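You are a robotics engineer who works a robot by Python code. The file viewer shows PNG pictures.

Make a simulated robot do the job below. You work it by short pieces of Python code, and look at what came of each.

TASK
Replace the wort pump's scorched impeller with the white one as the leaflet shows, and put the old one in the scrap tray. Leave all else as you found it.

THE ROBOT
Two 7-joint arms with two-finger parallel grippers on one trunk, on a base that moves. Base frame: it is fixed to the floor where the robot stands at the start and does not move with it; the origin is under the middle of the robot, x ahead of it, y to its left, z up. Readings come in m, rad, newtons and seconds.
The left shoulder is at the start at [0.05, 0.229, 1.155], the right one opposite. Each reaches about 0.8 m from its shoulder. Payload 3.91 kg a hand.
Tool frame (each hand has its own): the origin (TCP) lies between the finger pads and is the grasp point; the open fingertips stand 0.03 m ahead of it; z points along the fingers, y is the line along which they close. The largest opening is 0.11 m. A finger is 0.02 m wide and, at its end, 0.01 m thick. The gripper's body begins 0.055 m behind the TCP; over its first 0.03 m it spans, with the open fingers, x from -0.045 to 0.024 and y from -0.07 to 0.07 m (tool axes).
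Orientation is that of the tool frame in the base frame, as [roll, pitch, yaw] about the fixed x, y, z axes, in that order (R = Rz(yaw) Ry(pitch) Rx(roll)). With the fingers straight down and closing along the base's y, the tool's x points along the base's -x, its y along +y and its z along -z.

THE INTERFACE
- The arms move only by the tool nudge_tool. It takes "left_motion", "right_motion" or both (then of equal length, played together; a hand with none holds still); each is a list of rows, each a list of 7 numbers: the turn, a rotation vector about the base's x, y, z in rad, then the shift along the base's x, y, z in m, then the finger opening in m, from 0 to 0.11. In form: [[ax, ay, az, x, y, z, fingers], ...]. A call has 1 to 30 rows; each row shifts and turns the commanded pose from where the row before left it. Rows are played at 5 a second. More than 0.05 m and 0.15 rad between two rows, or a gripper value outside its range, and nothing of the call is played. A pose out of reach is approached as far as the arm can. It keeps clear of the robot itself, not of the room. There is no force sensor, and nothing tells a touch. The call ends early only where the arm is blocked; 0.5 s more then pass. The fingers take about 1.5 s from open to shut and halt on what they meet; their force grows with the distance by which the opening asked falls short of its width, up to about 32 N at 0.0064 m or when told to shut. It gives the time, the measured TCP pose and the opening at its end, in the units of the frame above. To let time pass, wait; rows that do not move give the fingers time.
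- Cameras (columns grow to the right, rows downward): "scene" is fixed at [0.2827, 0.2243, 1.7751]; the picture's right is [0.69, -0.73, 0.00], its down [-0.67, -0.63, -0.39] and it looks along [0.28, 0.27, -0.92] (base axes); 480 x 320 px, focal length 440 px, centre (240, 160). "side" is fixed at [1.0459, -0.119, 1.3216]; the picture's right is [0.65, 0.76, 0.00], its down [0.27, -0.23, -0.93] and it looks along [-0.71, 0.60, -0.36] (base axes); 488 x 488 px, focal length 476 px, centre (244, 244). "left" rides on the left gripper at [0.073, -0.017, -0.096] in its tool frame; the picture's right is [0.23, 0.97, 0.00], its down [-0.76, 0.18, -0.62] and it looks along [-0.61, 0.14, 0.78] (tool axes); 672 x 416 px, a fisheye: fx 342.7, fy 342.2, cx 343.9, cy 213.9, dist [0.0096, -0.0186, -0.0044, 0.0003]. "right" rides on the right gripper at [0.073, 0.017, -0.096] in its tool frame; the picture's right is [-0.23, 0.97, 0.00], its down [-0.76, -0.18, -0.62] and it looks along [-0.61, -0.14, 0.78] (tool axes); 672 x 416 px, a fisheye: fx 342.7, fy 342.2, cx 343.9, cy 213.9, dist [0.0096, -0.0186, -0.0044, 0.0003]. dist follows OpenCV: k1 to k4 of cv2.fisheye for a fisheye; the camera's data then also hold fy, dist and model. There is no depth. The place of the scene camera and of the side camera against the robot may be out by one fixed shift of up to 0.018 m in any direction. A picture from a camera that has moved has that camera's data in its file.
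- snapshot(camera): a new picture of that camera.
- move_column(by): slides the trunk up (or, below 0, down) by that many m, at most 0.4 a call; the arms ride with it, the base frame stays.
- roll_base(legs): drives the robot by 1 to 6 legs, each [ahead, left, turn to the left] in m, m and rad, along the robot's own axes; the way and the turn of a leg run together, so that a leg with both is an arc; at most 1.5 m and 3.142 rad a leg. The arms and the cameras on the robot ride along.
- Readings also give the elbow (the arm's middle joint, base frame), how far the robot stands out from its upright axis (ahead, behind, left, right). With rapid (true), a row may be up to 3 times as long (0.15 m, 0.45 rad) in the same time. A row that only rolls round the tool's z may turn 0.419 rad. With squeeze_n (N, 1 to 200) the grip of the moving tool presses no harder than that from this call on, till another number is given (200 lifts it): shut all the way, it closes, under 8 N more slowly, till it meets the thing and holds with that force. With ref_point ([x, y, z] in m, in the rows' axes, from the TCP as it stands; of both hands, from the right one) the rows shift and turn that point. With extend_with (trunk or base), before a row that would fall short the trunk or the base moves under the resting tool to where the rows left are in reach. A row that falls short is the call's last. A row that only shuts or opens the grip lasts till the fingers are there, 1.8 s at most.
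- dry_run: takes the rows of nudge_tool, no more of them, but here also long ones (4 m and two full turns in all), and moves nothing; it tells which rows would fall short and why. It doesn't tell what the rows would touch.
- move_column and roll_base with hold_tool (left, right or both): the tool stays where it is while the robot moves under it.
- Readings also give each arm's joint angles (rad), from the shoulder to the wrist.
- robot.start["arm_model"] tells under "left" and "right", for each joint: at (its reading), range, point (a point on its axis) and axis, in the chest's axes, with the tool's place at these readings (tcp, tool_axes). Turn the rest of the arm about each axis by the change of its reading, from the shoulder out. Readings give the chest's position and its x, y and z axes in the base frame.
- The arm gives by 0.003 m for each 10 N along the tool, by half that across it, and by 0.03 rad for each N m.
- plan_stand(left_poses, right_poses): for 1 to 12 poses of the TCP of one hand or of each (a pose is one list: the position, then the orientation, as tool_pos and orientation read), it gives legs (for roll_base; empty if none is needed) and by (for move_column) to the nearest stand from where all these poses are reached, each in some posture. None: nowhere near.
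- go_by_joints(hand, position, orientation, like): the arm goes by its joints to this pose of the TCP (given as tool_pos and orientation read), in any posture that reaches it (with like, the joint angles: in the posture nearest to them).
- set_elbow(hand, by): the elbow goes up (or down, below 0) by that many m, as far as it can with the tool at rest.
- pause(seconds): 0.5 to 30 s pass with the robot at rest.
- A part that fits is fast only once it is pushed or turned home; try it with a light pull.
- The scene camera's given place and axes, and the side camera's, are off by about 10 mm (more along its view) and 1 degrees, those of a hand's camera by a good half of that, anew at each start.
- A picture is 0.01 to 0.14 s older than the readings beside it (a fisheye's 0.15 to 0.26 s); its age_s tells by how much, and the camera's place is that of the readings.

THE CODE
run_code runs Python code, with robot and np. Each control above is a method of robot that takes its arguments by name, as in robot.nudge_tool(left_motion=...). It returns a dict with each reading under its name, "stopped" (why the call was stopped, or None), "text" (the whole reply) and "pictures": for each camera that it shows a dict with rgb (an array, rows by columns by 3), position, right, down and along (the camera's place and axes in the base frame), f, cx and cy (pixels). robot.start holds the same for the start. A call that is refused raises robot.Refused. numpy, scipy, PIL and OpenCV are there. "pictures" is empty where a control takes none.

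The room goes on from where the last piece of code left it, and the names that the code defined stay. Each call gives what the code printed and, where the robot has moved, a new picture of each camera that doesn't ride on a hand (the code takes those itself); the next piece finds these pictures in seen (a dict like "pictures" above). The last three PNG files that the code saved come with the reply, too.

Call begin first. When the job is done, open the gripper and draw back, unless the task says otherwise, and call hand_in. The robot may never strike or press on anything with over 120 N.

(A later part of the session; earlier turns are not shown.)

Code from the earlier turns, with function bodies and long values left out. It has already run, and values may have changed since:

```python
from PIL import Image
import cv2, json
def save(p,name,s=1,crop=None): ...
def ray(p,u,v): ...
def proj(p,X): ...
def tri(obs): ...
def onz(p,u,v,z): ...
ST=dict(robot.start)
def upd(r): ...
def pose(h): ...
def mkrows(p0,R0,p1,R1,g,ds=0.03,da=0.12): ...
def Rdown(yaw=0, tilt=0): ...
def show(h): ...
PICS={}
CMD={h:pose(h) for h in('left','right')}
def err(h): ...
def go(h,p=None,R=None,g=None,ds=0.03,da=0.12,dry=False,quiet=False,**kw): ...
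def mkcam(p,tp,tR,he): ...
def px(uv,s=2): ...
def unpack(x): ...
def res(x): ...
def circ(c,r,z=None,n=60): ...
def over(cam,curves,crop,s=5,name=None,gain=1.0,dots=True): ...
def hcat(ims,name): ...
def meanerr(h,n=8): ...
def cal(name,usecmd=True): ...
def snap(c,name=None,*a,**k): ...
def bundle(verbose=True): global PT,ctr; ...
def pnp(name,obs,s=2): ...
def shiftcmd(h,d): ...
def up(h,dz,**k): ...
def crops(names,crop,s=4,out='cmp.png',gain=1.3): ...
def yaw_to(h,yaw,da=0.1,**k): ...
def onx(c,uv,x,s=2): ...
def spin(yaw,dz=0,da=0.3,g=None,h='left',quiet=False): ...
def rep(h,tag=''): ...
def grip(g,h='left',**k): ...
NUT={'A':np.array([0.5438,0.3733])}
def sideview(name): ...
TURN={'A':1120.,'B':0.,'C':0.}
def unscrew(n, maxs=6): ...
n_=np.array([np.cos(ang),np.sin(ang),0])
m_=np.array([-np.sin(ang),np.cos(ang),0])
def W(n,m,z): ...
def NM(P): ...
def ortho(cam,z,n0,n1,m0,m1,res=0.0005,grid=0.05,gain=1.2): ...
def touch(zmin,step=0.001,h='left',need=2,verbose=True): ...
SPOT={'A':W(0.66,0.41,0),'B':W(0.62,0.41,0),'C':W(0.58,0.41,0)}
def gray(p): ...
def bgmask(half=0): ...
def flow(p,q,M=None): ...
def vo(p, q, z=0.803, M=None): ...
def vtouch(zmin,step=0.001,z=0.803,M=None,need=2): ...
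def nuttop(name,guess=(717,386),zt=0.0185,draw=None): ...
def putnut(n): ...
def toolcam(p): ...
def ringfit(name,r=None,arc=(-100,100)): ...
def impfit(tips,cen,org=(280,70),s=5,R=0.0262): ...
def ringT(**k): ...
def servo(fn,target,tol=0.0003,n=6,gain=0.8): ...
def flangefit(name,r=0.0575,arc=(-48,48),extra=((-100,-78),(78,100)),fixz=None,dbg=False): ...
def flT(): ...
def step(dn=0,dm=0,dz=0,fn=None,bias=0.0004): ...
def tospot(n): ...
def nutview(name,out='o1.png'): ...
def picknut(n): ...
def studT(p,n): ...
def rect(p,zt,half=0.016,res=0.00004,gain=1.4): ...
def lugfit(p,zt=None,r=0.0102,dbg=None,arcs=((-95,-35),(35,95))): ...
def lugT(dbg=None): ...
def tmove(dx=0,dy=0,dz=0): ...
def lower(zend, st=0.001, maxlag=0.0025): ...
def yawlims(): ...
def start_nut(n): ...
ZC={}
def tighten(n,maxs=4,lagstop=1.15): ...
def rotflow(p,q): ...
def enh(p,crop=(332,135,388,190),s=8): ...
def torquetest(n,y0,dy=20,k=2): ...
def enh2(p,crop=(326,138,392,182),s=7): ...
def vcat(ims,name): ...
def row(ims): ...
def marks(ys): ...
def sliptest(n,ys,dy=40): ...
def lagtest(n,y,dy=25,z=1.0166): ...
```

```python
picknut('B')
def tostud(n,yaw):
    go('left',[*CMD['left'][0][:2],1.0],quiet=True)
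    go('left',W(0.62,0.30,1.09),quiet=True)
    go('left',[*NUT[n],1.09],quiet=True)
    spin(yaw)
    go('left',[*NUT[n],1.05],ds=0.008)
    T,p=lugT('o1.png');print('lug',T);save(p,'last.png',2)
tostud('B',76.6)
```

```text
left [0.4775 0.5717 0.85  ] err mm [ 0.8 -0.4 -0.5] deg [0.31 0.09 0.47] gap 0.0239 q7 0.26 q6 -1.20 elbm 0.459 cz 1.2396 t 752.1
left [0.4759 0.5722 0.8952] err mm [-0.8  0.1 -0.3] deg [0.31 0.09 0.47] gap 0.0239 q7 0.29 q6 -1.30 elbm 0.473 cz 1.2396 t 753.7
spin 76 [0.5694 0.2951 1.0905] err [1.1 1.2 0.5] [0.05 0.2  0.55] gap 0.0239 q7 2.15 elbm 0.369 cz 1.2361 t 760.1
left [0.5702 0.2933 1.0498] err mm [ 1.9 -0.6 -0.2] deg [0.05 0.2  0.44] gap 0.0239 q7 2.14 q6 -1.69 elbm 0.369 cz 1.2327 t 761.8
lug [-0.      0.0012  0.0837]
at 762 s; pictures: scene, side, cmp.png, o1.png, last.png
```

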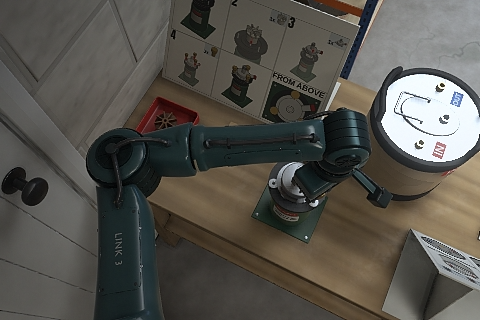

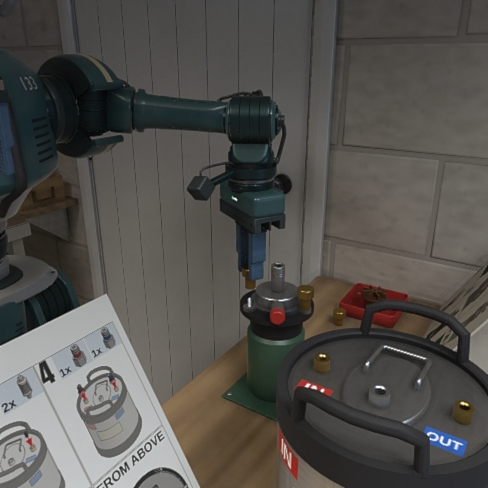

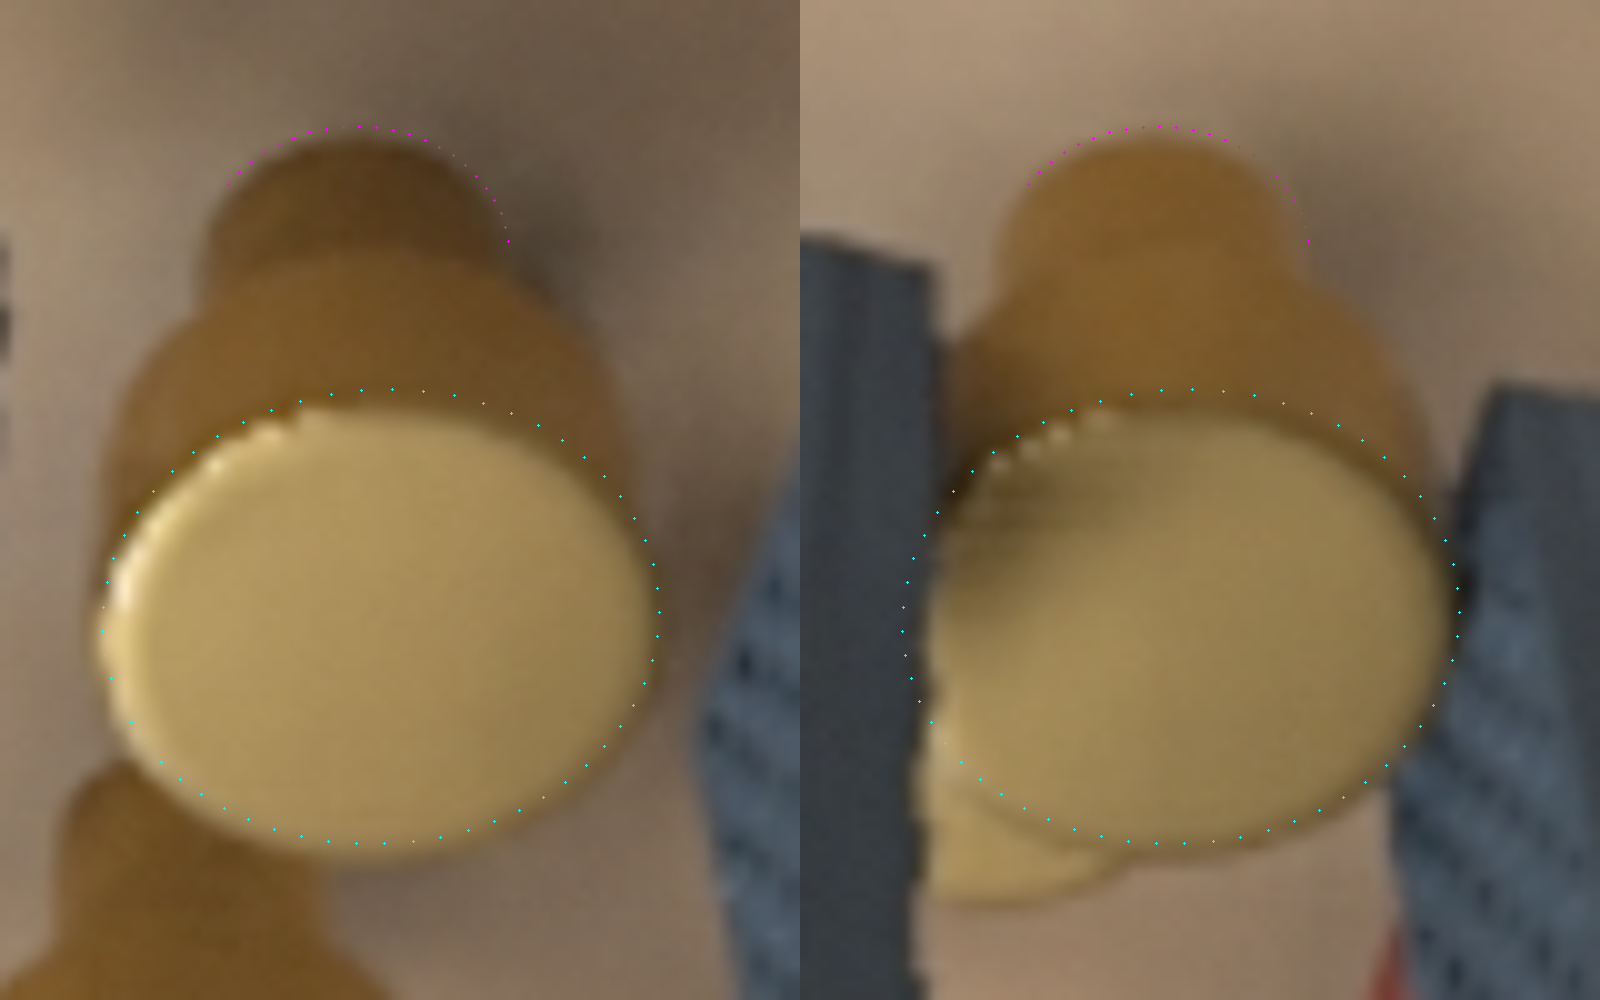

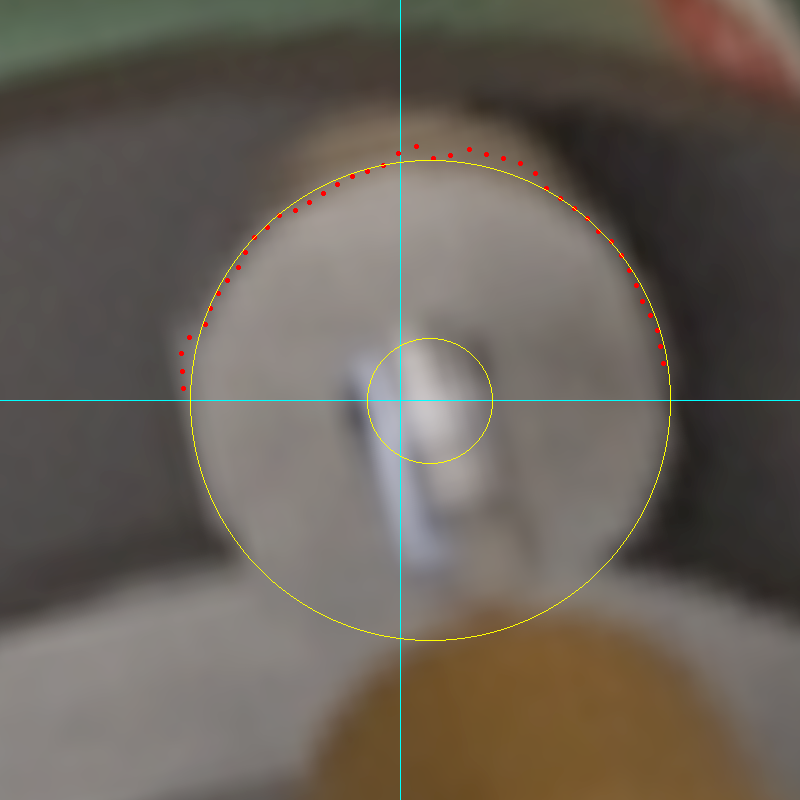

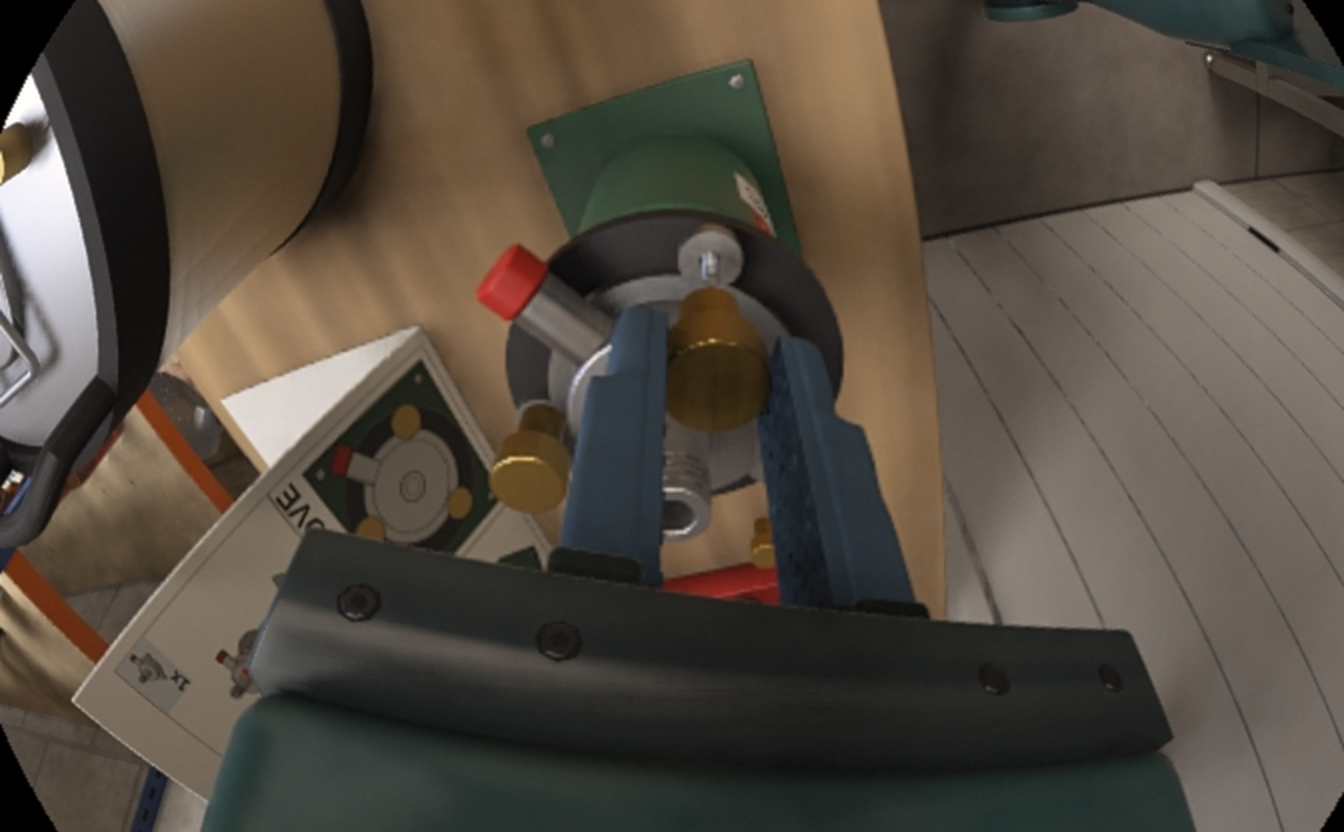

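```python
tmove(0,0.0006,0)
go('left',[*CMD['left'][0][:2],1.034],ds=0.004,quiet=True)
servo(lugT,(-0.0001,0.0002),tol=0.0004,gain=0.6)
print(lower(1.0255));lugT('o1.png');save(PICS['last'],'last.png',2)
```

```text
servo [ 0.02  0.29 67.85] [0.5677 0.294  1.034 ]
[0.5677 0.294  1.033 ] lug [ 0.29  0.33 67.3 ] err [ 1.  -0.7  0.6]
[0.5677 0.294  1.032 ] lug [ 0.25  0.28 66.05] err [ 0.8 -0.   0.1]
[0.5677 0.294  1.031 ] lug [-0.94  0.53 65.65] err [-0.  -1.8  1.3]
[0.5677 0.294  1.03  ] lug [-0.84 -0.17 65.  ] err [0.6 0.2 2. ]
[0.5677 0.294  1.029 ] lug [ 0.15  0.33 63.45] err [ 0.1 -0.3  0.9]
[0.5677 0.294  1.028 ] lug [-0.05  0.12 62.25] err [ 0.7 -0.   0.5]
[0.5677 0.294  1.027 ] lug [ 0.04  0.17 60.95] err [ 0.4  0.8 -0.1]
[0.5677 0.294  1.026 ] lug [ 0.19  0.1  60.35] err [0.4 0.9 0.7]
[0.5677 0.294  1.025 ] lug [ 0.6  0.1 58.8] err [ 1.4  1.3 -0.4]
True
at 774 s; pictures: scene, side, o1.png, last.png
```

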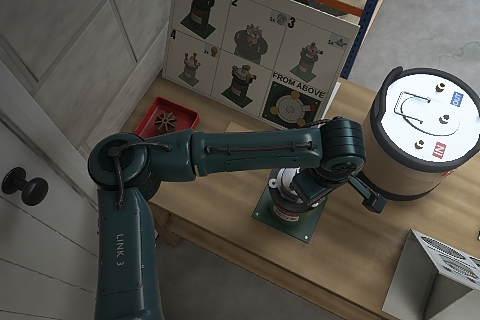

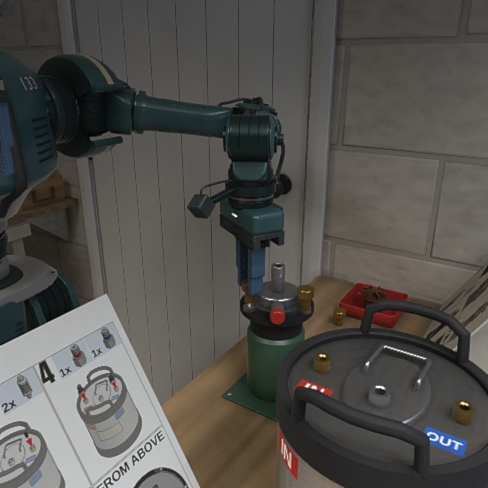

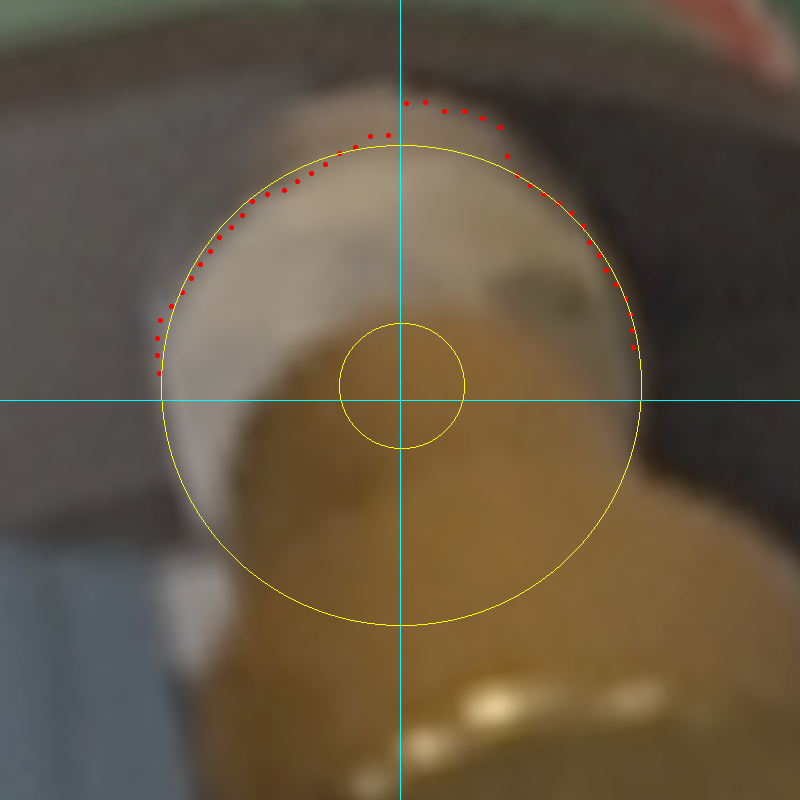

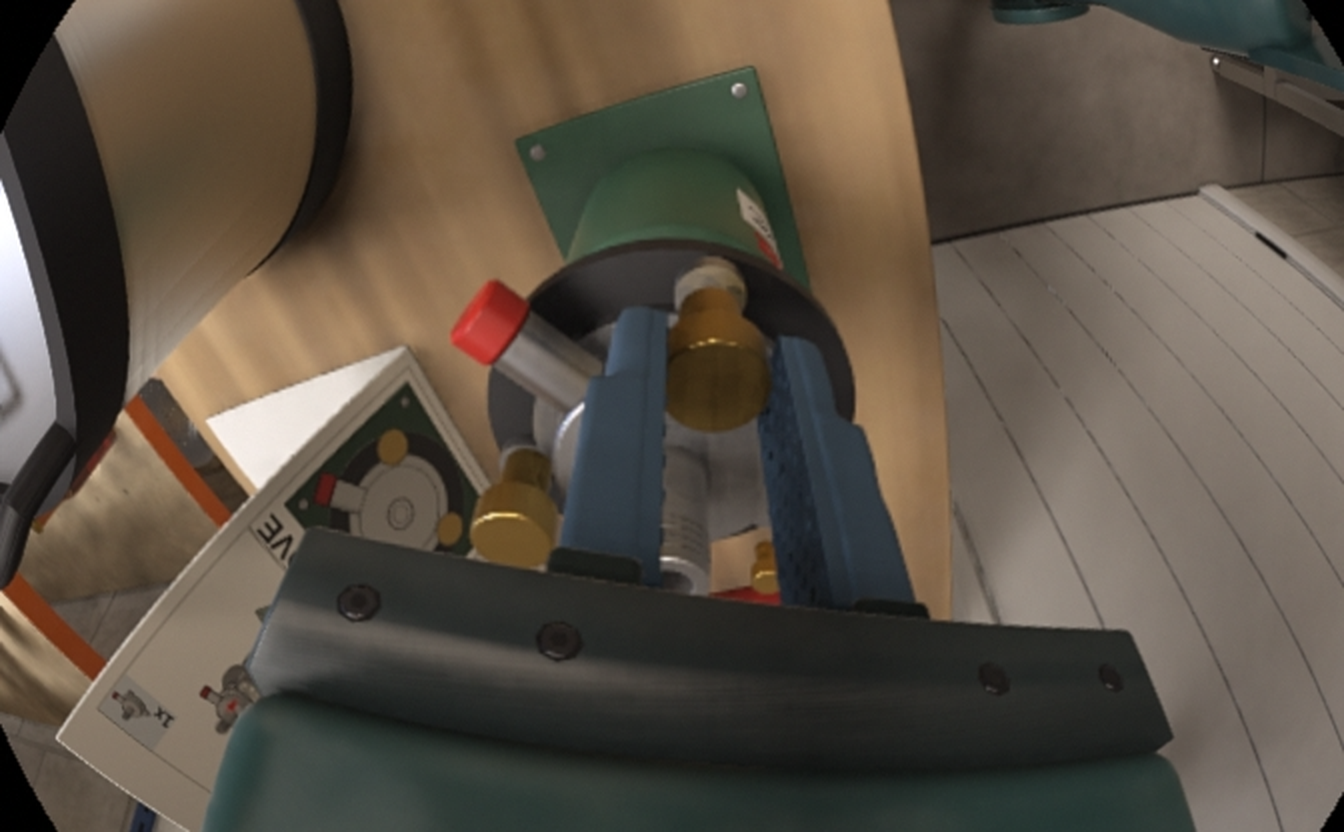

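```python
NUT['B']=np.array([0.5679,0.2941])
ZC['B']=start_nut('B')
snap('left','last',2)
```

```text
[0.5677 0.294  1.024 ] lug [ 0.72  0.32 57.85] err [ 0.9 -0.1 -0.3]
[0.5677 0.294  1.023 ] lug [ 0.23  0.28 57.25] err [ 0.5 -1.1  0.5]
[0.5677 0.294  1.022 ] lug [ 0.78  0.29 56.  ] err [ 1.5  0.1 -0. ]
[0.5677 0.294  1.021 ] lug [ 0.83  0.31 54.8 ] err [ 0.8 -0.8 -0.4]
[0.5677 0.294  1.02  ] lug [ 1.21 -0.5  54.  ] err [-0.3 -0.2 -0. ]
[0.5677 0.294  1.019 ] lug [ 1.01 -0.42 53.5 ] err [-0.2 -0.2  1. ]
[0.5677 0.294  1.018 ] lug [ 1.23 -0.51 53.  ] err [-0.2 -0.2  2. ]
[0.5677 0.294  1.017 ] lug [ 1.43 -0.57 52.5 ] err [-0.3 -0.2  3. ]
False
thread starts at 1.02
-201.62830531552774 110.06073523564007
spin 110 [0.5664 0.2944 1.0199] err [-1.5  0.3 -0.3] [-0.06  0.    0.15] gap 0.024 q7 2.71 elbm 0.371 cz 1.2321 t 782.6
spin 32 [0.5688 0.2939 1.0195] err [ 0.9 -0.2  1.5] [0.02 0.15 0.96] gap 0.0239 q7 1.36 elbm 0.374 cz 1.241 t 784.8
spin -45 [0.5676 0.2937 1.0197] err [-0.3 -0.4  1.7] [ 0.06 -0.15  0.66] gap 0.0239 q7 0.01 elbm 0.374 cz 1.2333 t 786.7
spin -123 [0.5667 0.2935 1.0205] err [-1.2 -0.6  2.5] [-0.11 -0.17  0.66] gap 0.0239 q7 -1.35 elbm 0.372 cz 1.2386 t 788.5
spin -201 [0.5675 0.2943 1.0193] err [-0.4  0.2  1.3] [-0.06  0.09  0.89] gap 0.0239 q7 -2.71 elbm 0.375 cz 1.2358 t 790.3
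left [0.5676 0.2944 1.0194] err mm [-0.3  0.3 -4.1] deg [-0.13  0.23  0.77] gap 0.0239 q7 -2.71 q6 -1.55 elbm 0.375 cz 1.235 t 790.9
pull moved [0.1 0.1 0.1]
at 792 s; pictures: scene, side, last.png
```

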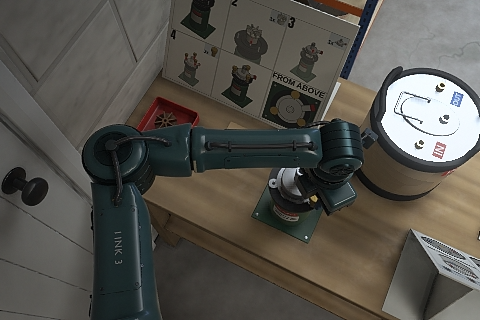

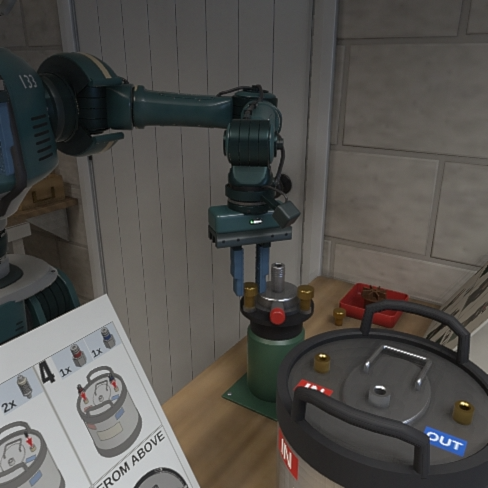

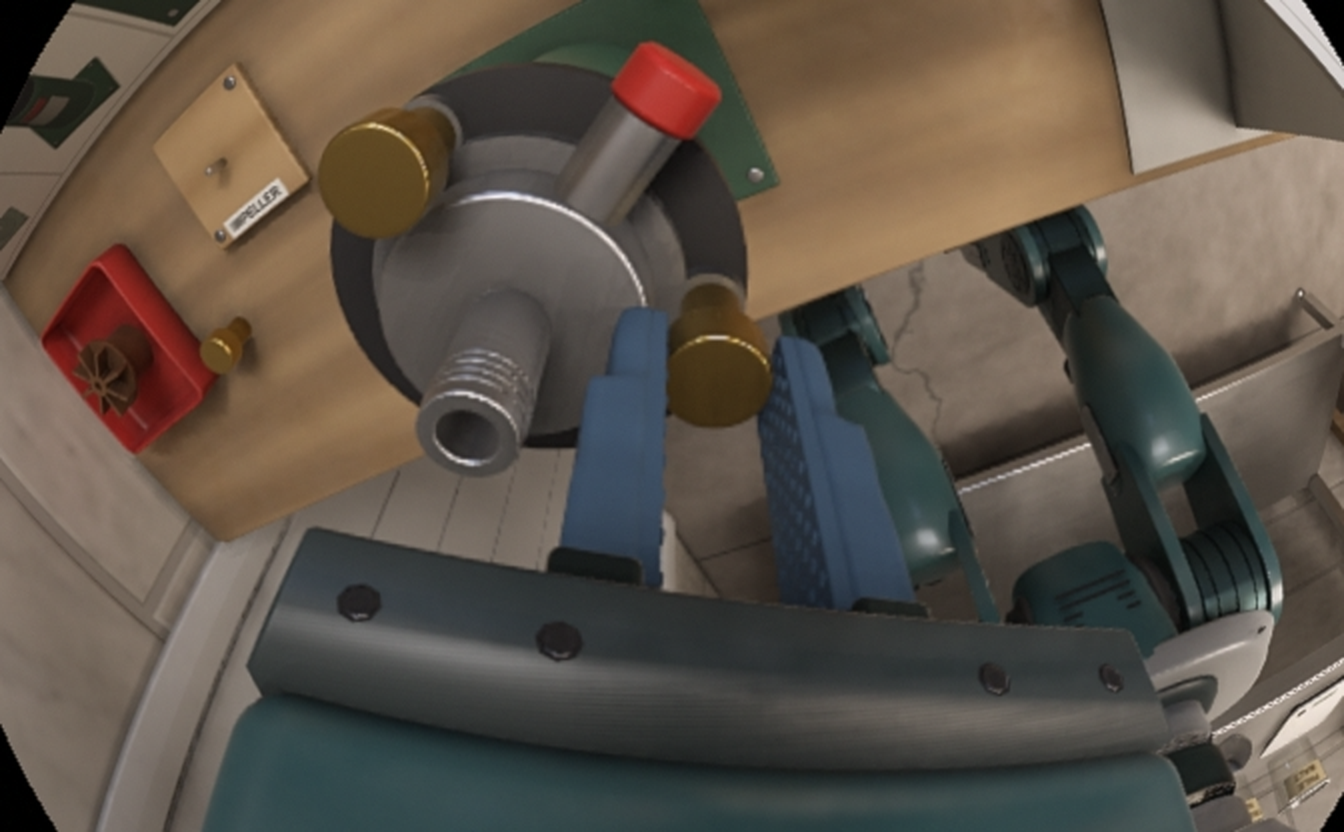

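```python
lagtest('B',60,z=1.0192)
lagtest('B',40,z=1.0192)
print(tighten('B',4,lagstop=1.4))
lagtest('B',60);lagtest('B',40)
snap('left','last',2)
```

```text
B extra lag [-0.07  0.01  0.52 -0.02  0.11 -0.29] readings 0.82 0.48 gap 0.0239 336.6890405511678
B extra lag [ 1.44  1.11 -0.42 -0.15  0.72 -0.22] readings 0.94 0.54 gap 0.0238 361.6890405511678
B [(465, 0.73, 1.0197), (569, 0.51, 1.0188), (673, 0.47, 1.018)] 822.5
B [(777, 0.45, 1.0198), (881, 0.4, 1.0203), (985, 0.47, 1.0188)] 835.8
B [(1024, 0.77, 1.0178), (1062, 0.54, 1.0177), (1101, 0.47, 1.0176), (1140, 0.13, 1.0175), (1179, 0.42, 1.0175), (1218, 0.3, 1.0174), (1257, 0.42, 1.0184), (1296, 0.42, 1.0183)] 851.6
B [(1335, 0.6, 1.0183), (1374, 0.71, 1.017), (1413, 0.76, 1.0193), (1452, 0.65, 1.0181), (1491, 0.82, 1.0181), (1530, 0.99, 1.0176), (1569, 1.39, 1.0175), (1608, 1.05, 1.017)] 867.2
False
B extra lag [ 2.01  0.95 -0.27 -0.32  0.61  0.8 ] readings 0.65 1.17 gap 0.0239 1633.4452027558386
B extra lag [-1.8  -0.77  0.45  0.19 -0.37  0.14] readings 0.94 1.06 gap 0.0237 1658.4452027558386
at 887 s; pictures: scene, side, last.png
```

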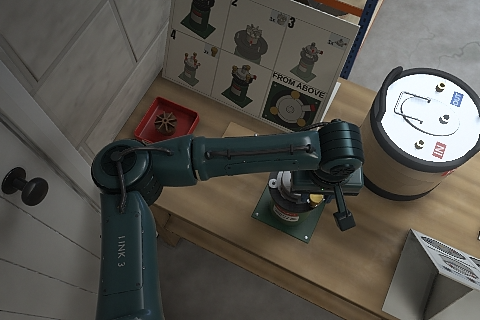

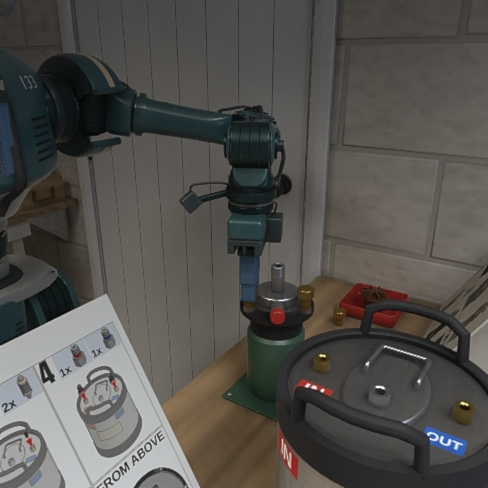

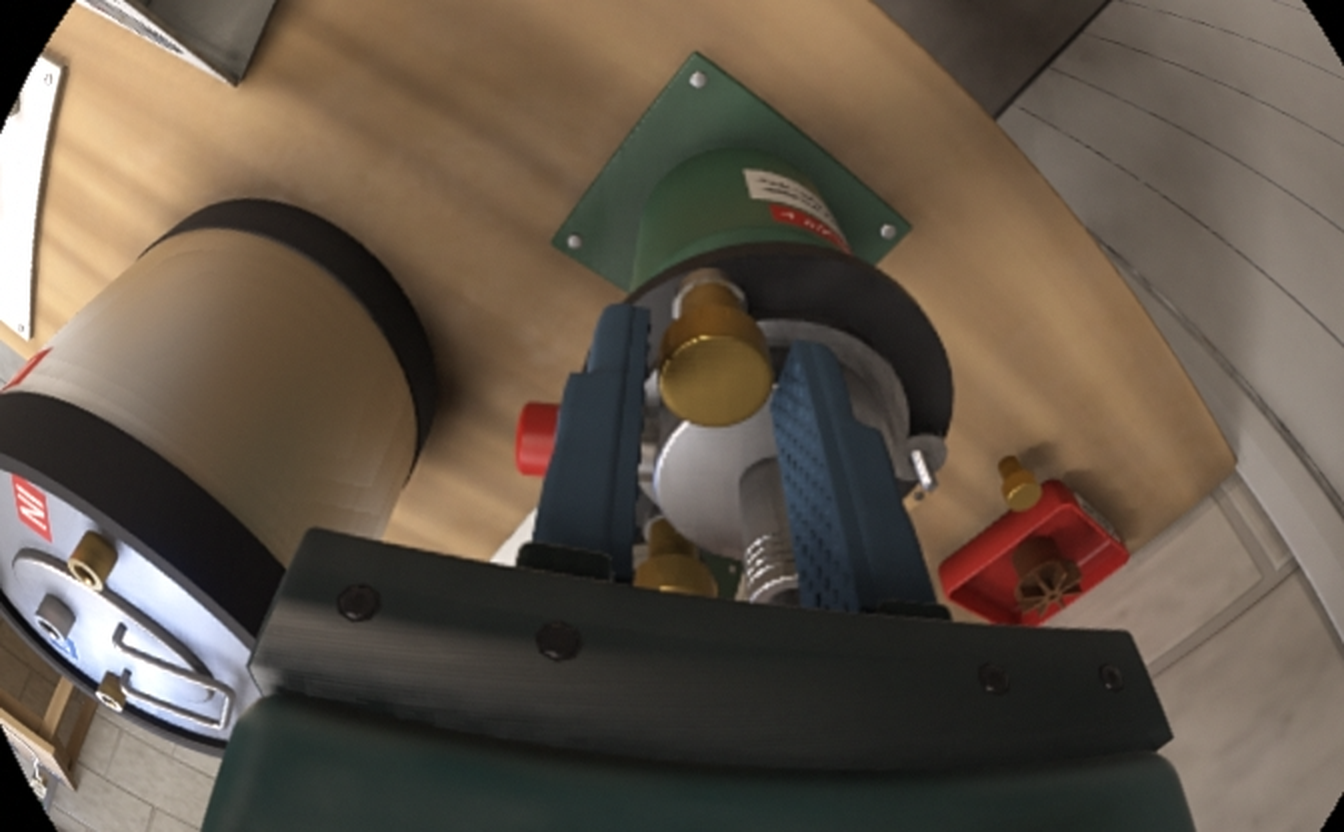

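```python
go('left',[*NUT['B'],1.05],ds=0.01,quiet=True)
tospot('A')
go('left',SPOT['A']+0.001*m_+0.0003*n_+[0,0,0.851],ds=0.006)
snap('left','gA1',2);nutview('gA1')
```

```text
left [0.5163 0.5845 0.9697] err mm [ 2.   2.1 -0.3] deg [-0.13  0.32  0.75] gap 0.036 q7 0.24 q6 -1.49 elbm 0.457 cz 1.2451 t 893.4
left [0.5172 0.5816 0.8876] err mm [ 2.9 -0.8 -2.4] deg [0.02 0.25 0.75] gap 0.036 q7 0.21 q6 -1.30 elbm 0.446 cz 1.2449 t 894.4
left [0.5154 0.5835 0.8517] err mm [1.1 0.1 0.7] deg [0.02 0.25 0.75] gap 0.036 q7 0.18 q6 -1.23 elbm 0.437 cz 1.2449 t 896.6
at 897 s; pictures: scene, side, gA0.png, gA1.png, o1.png
```

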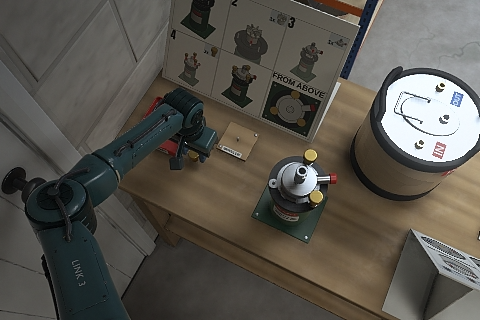

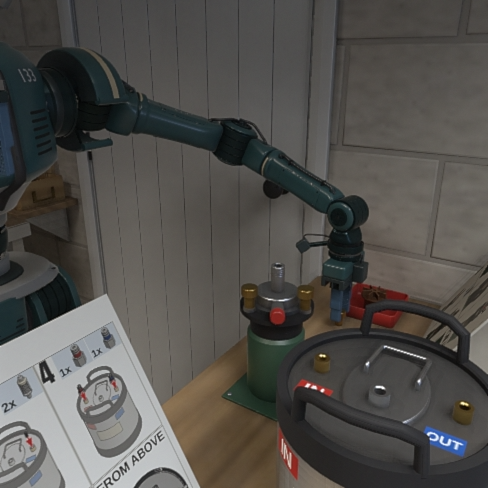

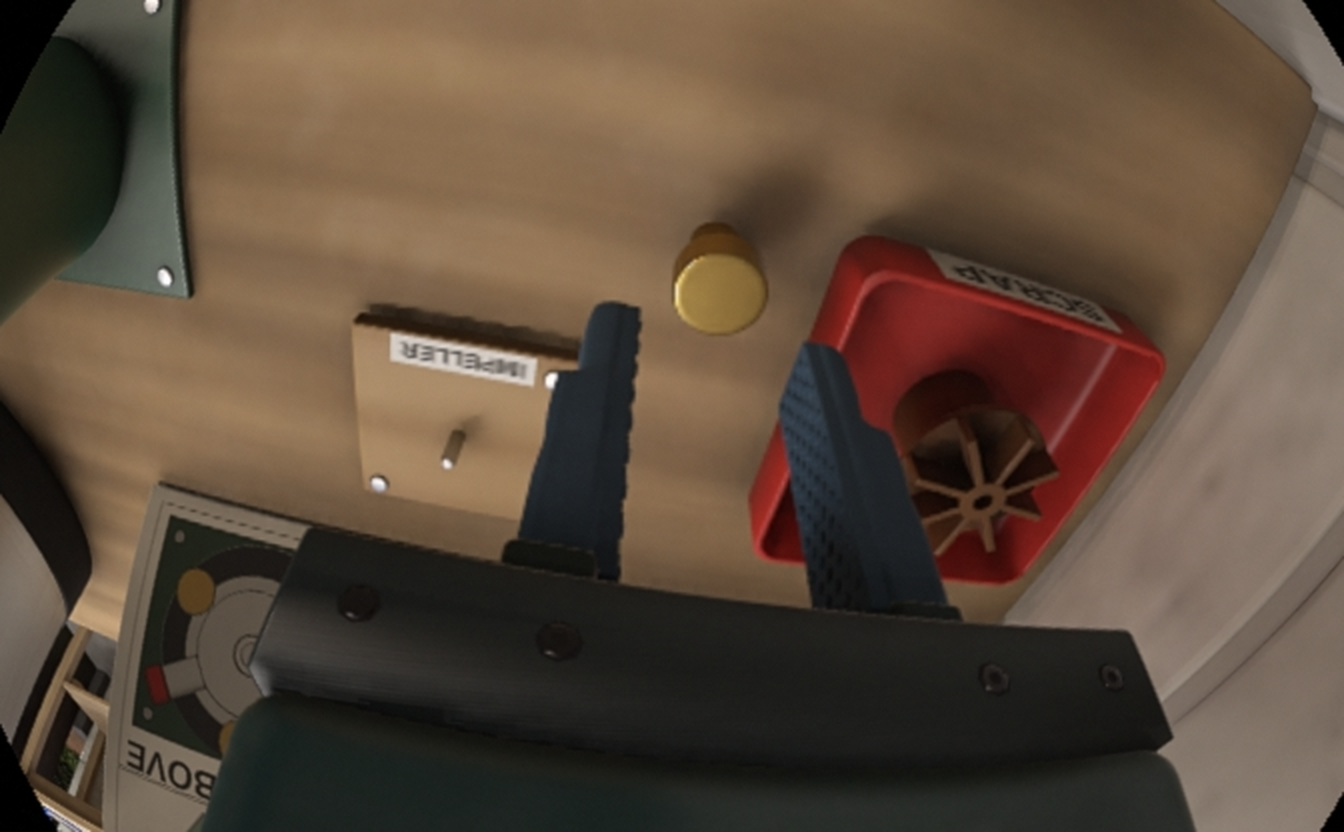

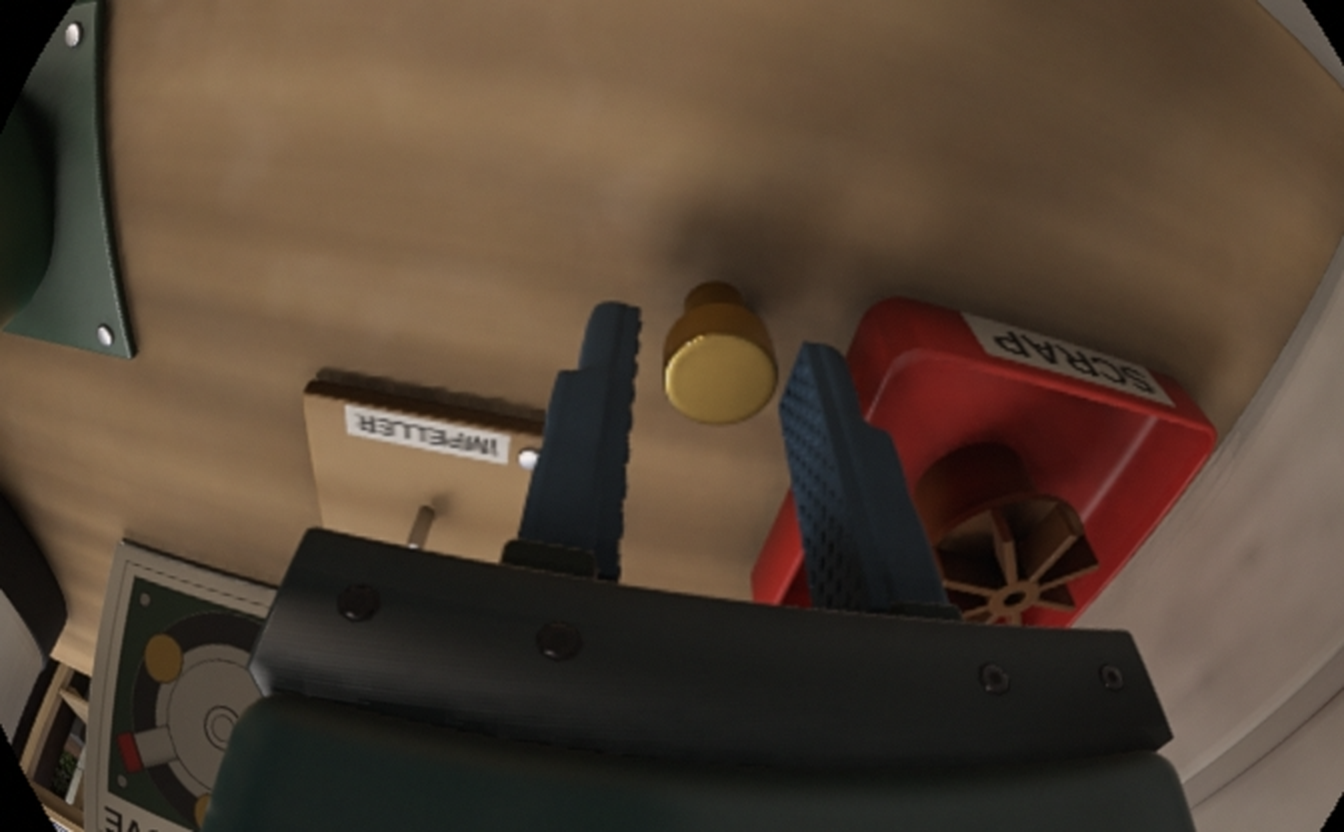

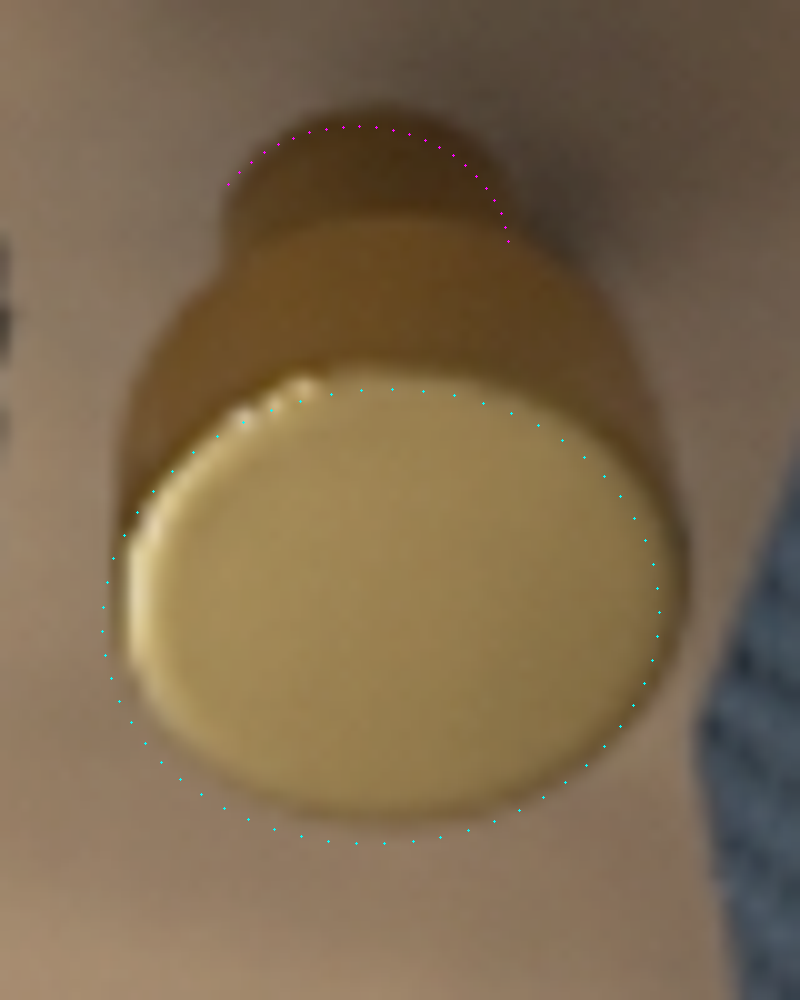

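```python
go('left',CMD['left'][0]+0.0008*m_-0.001*n_,quiet=True)
picknut('A')
tostud('A',-43.4)
```

```text
left [0.5143 0.5836 0.8508] err mm [ 1.1 -0.3 -0.2] deg [0.02 0.25 0.75] gap 0.024 q7 0.18 q6 -1.22 elbm 0.441 cz 1.2449 t 900.0
left [0.5136 0.5846 0.8961] err mm [0.4 0.7 0.1] deg [0.05 0.14 0.75] gap 0.024 q7 0.22 q6 -1.32 elbm 0.448 cz 1.2449 t 901.6
spin -43 [0.5452 0.3729 1.0907] err [ 1.4 -0.4  0.7] [0.01 0.07 0.74] gap 0.024 q7 -0.13 elbm 0.422 cz 1.2458 t 907.2
left [0.5446 0.3734 1.0514] err mm [0.8 0.1 1.4] deg [ 0.07 -0.06  1.14] gap 0.024 q7 -0.14 q6 -1.71 elbm 0.419 cz 1.2458 t 908.8
lug [ 0.0001 -0.0001  0.0849]
at 909 s; pictures: scene, side, cmp.png, o1.png, last.png
```

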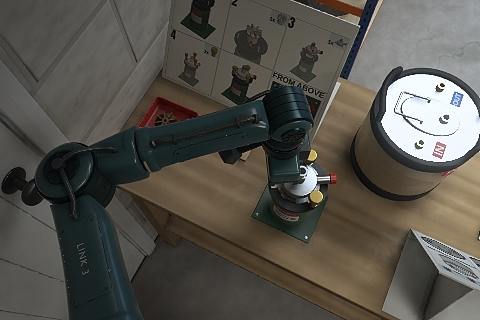

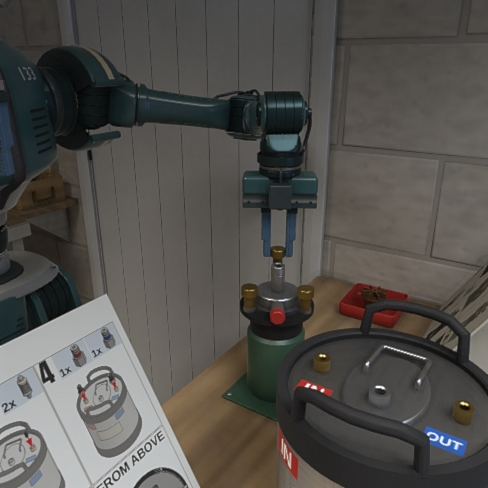

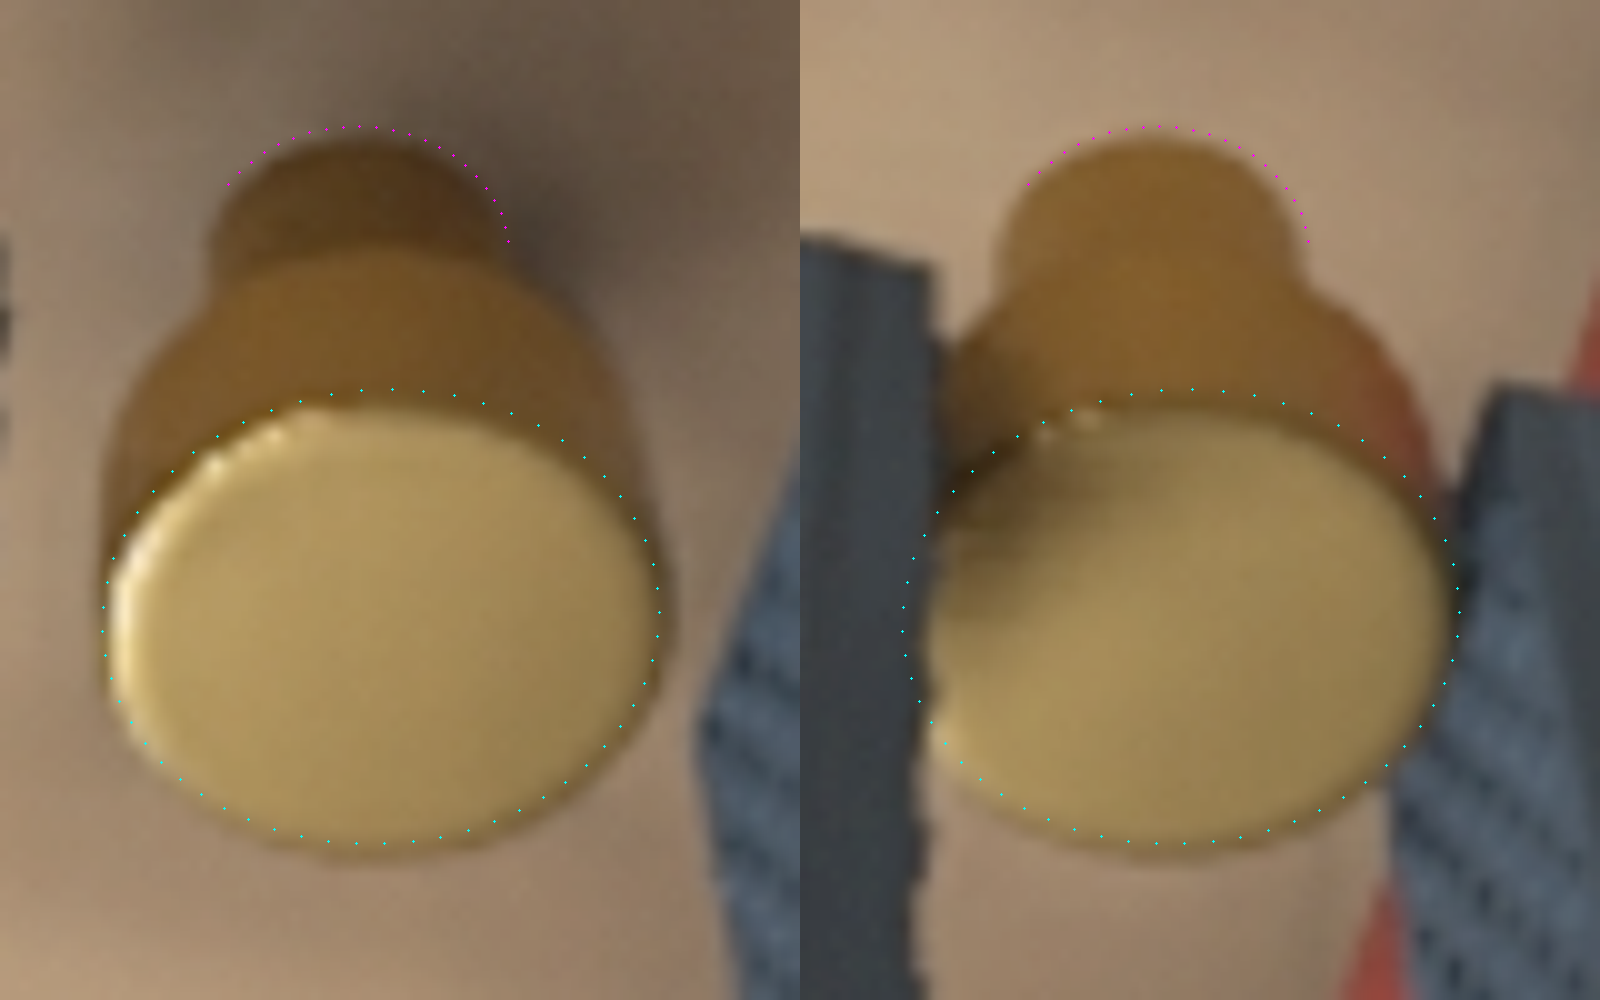

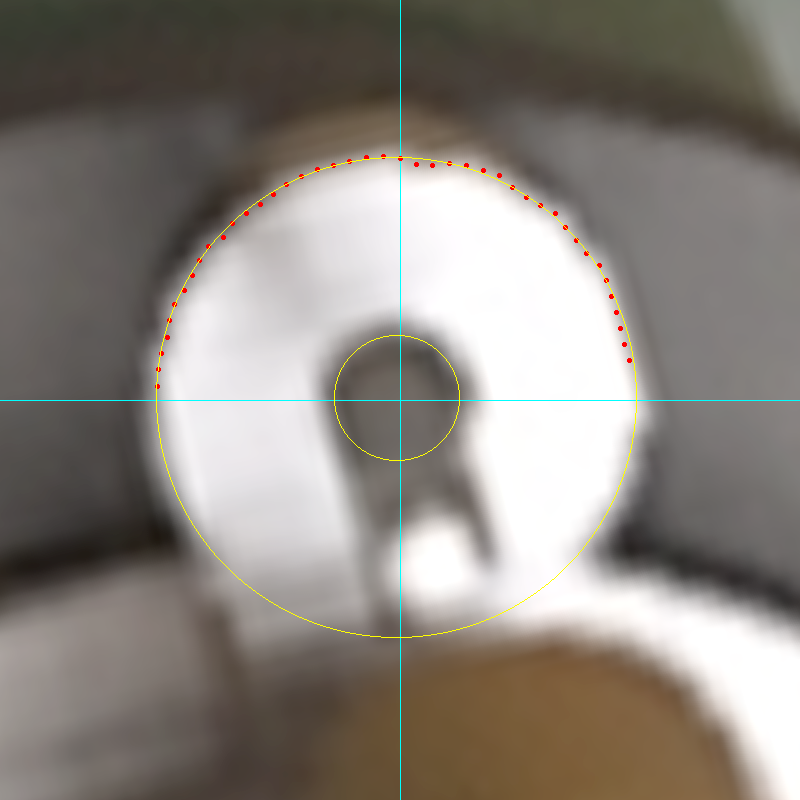

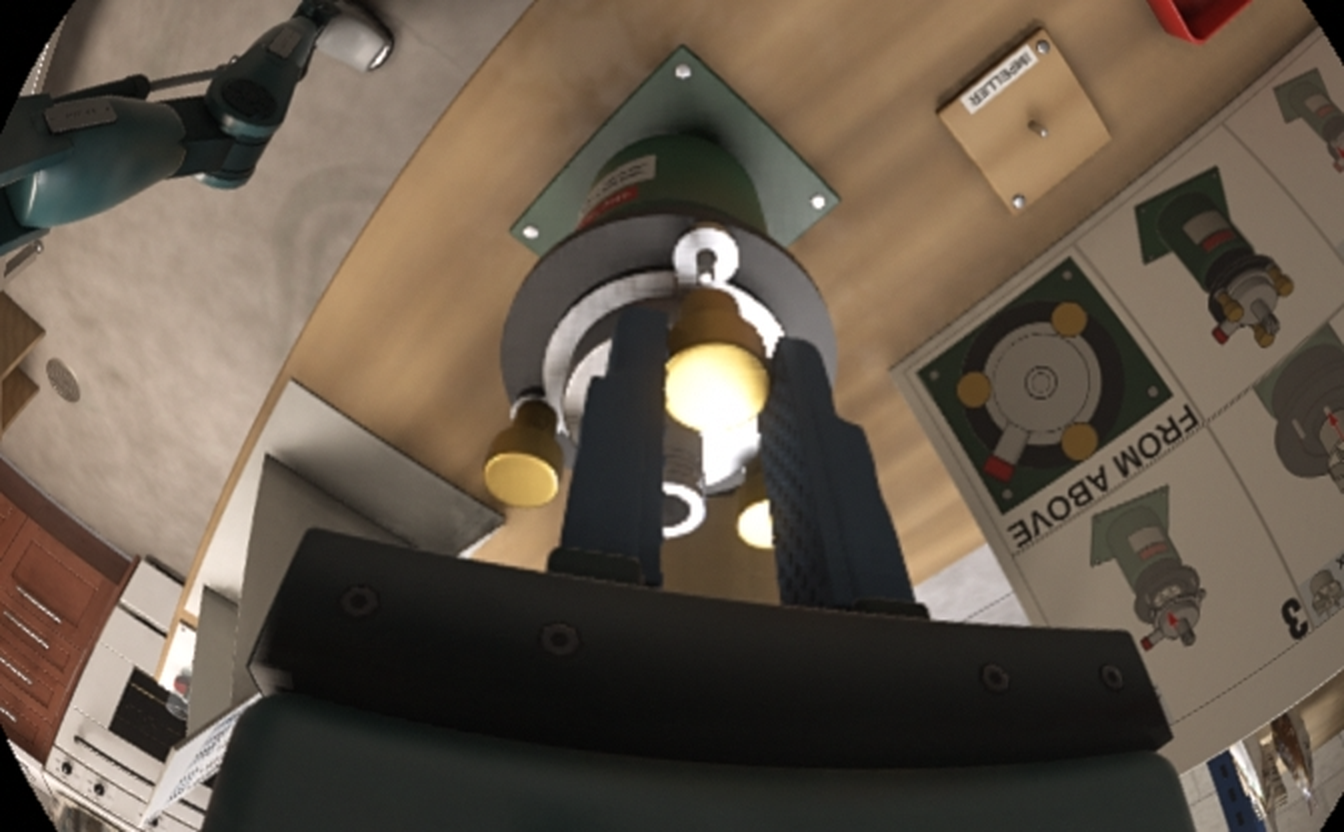

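```python
go('left',[*CMD['left'][0][:2],1.034],ds=0.004,quiet=True)
servo(lugT,(0.0,-0.0001),tol=0.0004,gain=0.6)
ok=lower(1.0255,maxlag=0.003);print(ok);lugT('o1.png');save(PICS['last'],'last.png',2)
```

```text
servo [ 1.37 -0.22 68.  ] [0.5438 0.3733 1.034 ]
servo [ 0.25 -0.31 68.45] [0.5432 0.3738 1.034 ]
[0.5432 0.3738 1.033 ] lug [ 0.1   0.81 67.2 ] err [ 0.7 -1.   0.4]
[0.5432 0.3738 1.032 ] lug [ 0.25  0.65 66.55] err [ 0.7 -0.9  1.1]
[0.5432 0.3738 1.031 ] lug [-0.17  0.05 65.45] err [ 0.9 -0.4  0.9]
[0.5432 0.3738 1.03  ] lug [-0.78 -0.36 63.65] err [ 0.1  0.2 -0.7]
[0.5432 0.3738 1.029 ] lug [-1.34 -0.12 63.9 ] err [-0.1  0.2  1.8]
[0.5432 0.3738 1.028 ] lug [-0.75  0.44 61.7 ] err [-1.2 -0.9 -0.6]
[0.5432 0.3738 1.027 ] lug [-1.08  0.57 60.8 ] err [-0.5  0.8 -0.4]
[0.5432 0.3738 1.026 ] lug [-0.7  -0.13 59.85] err [ 0.1 -0.1 -0.3]
[0.5432 0.3738 1.025 ] lug [-0.71 -0.11 59.05] err [0.4 0.2 0.1]
True
at 922 s; pictures: scene, side, o1.png, last.png
```

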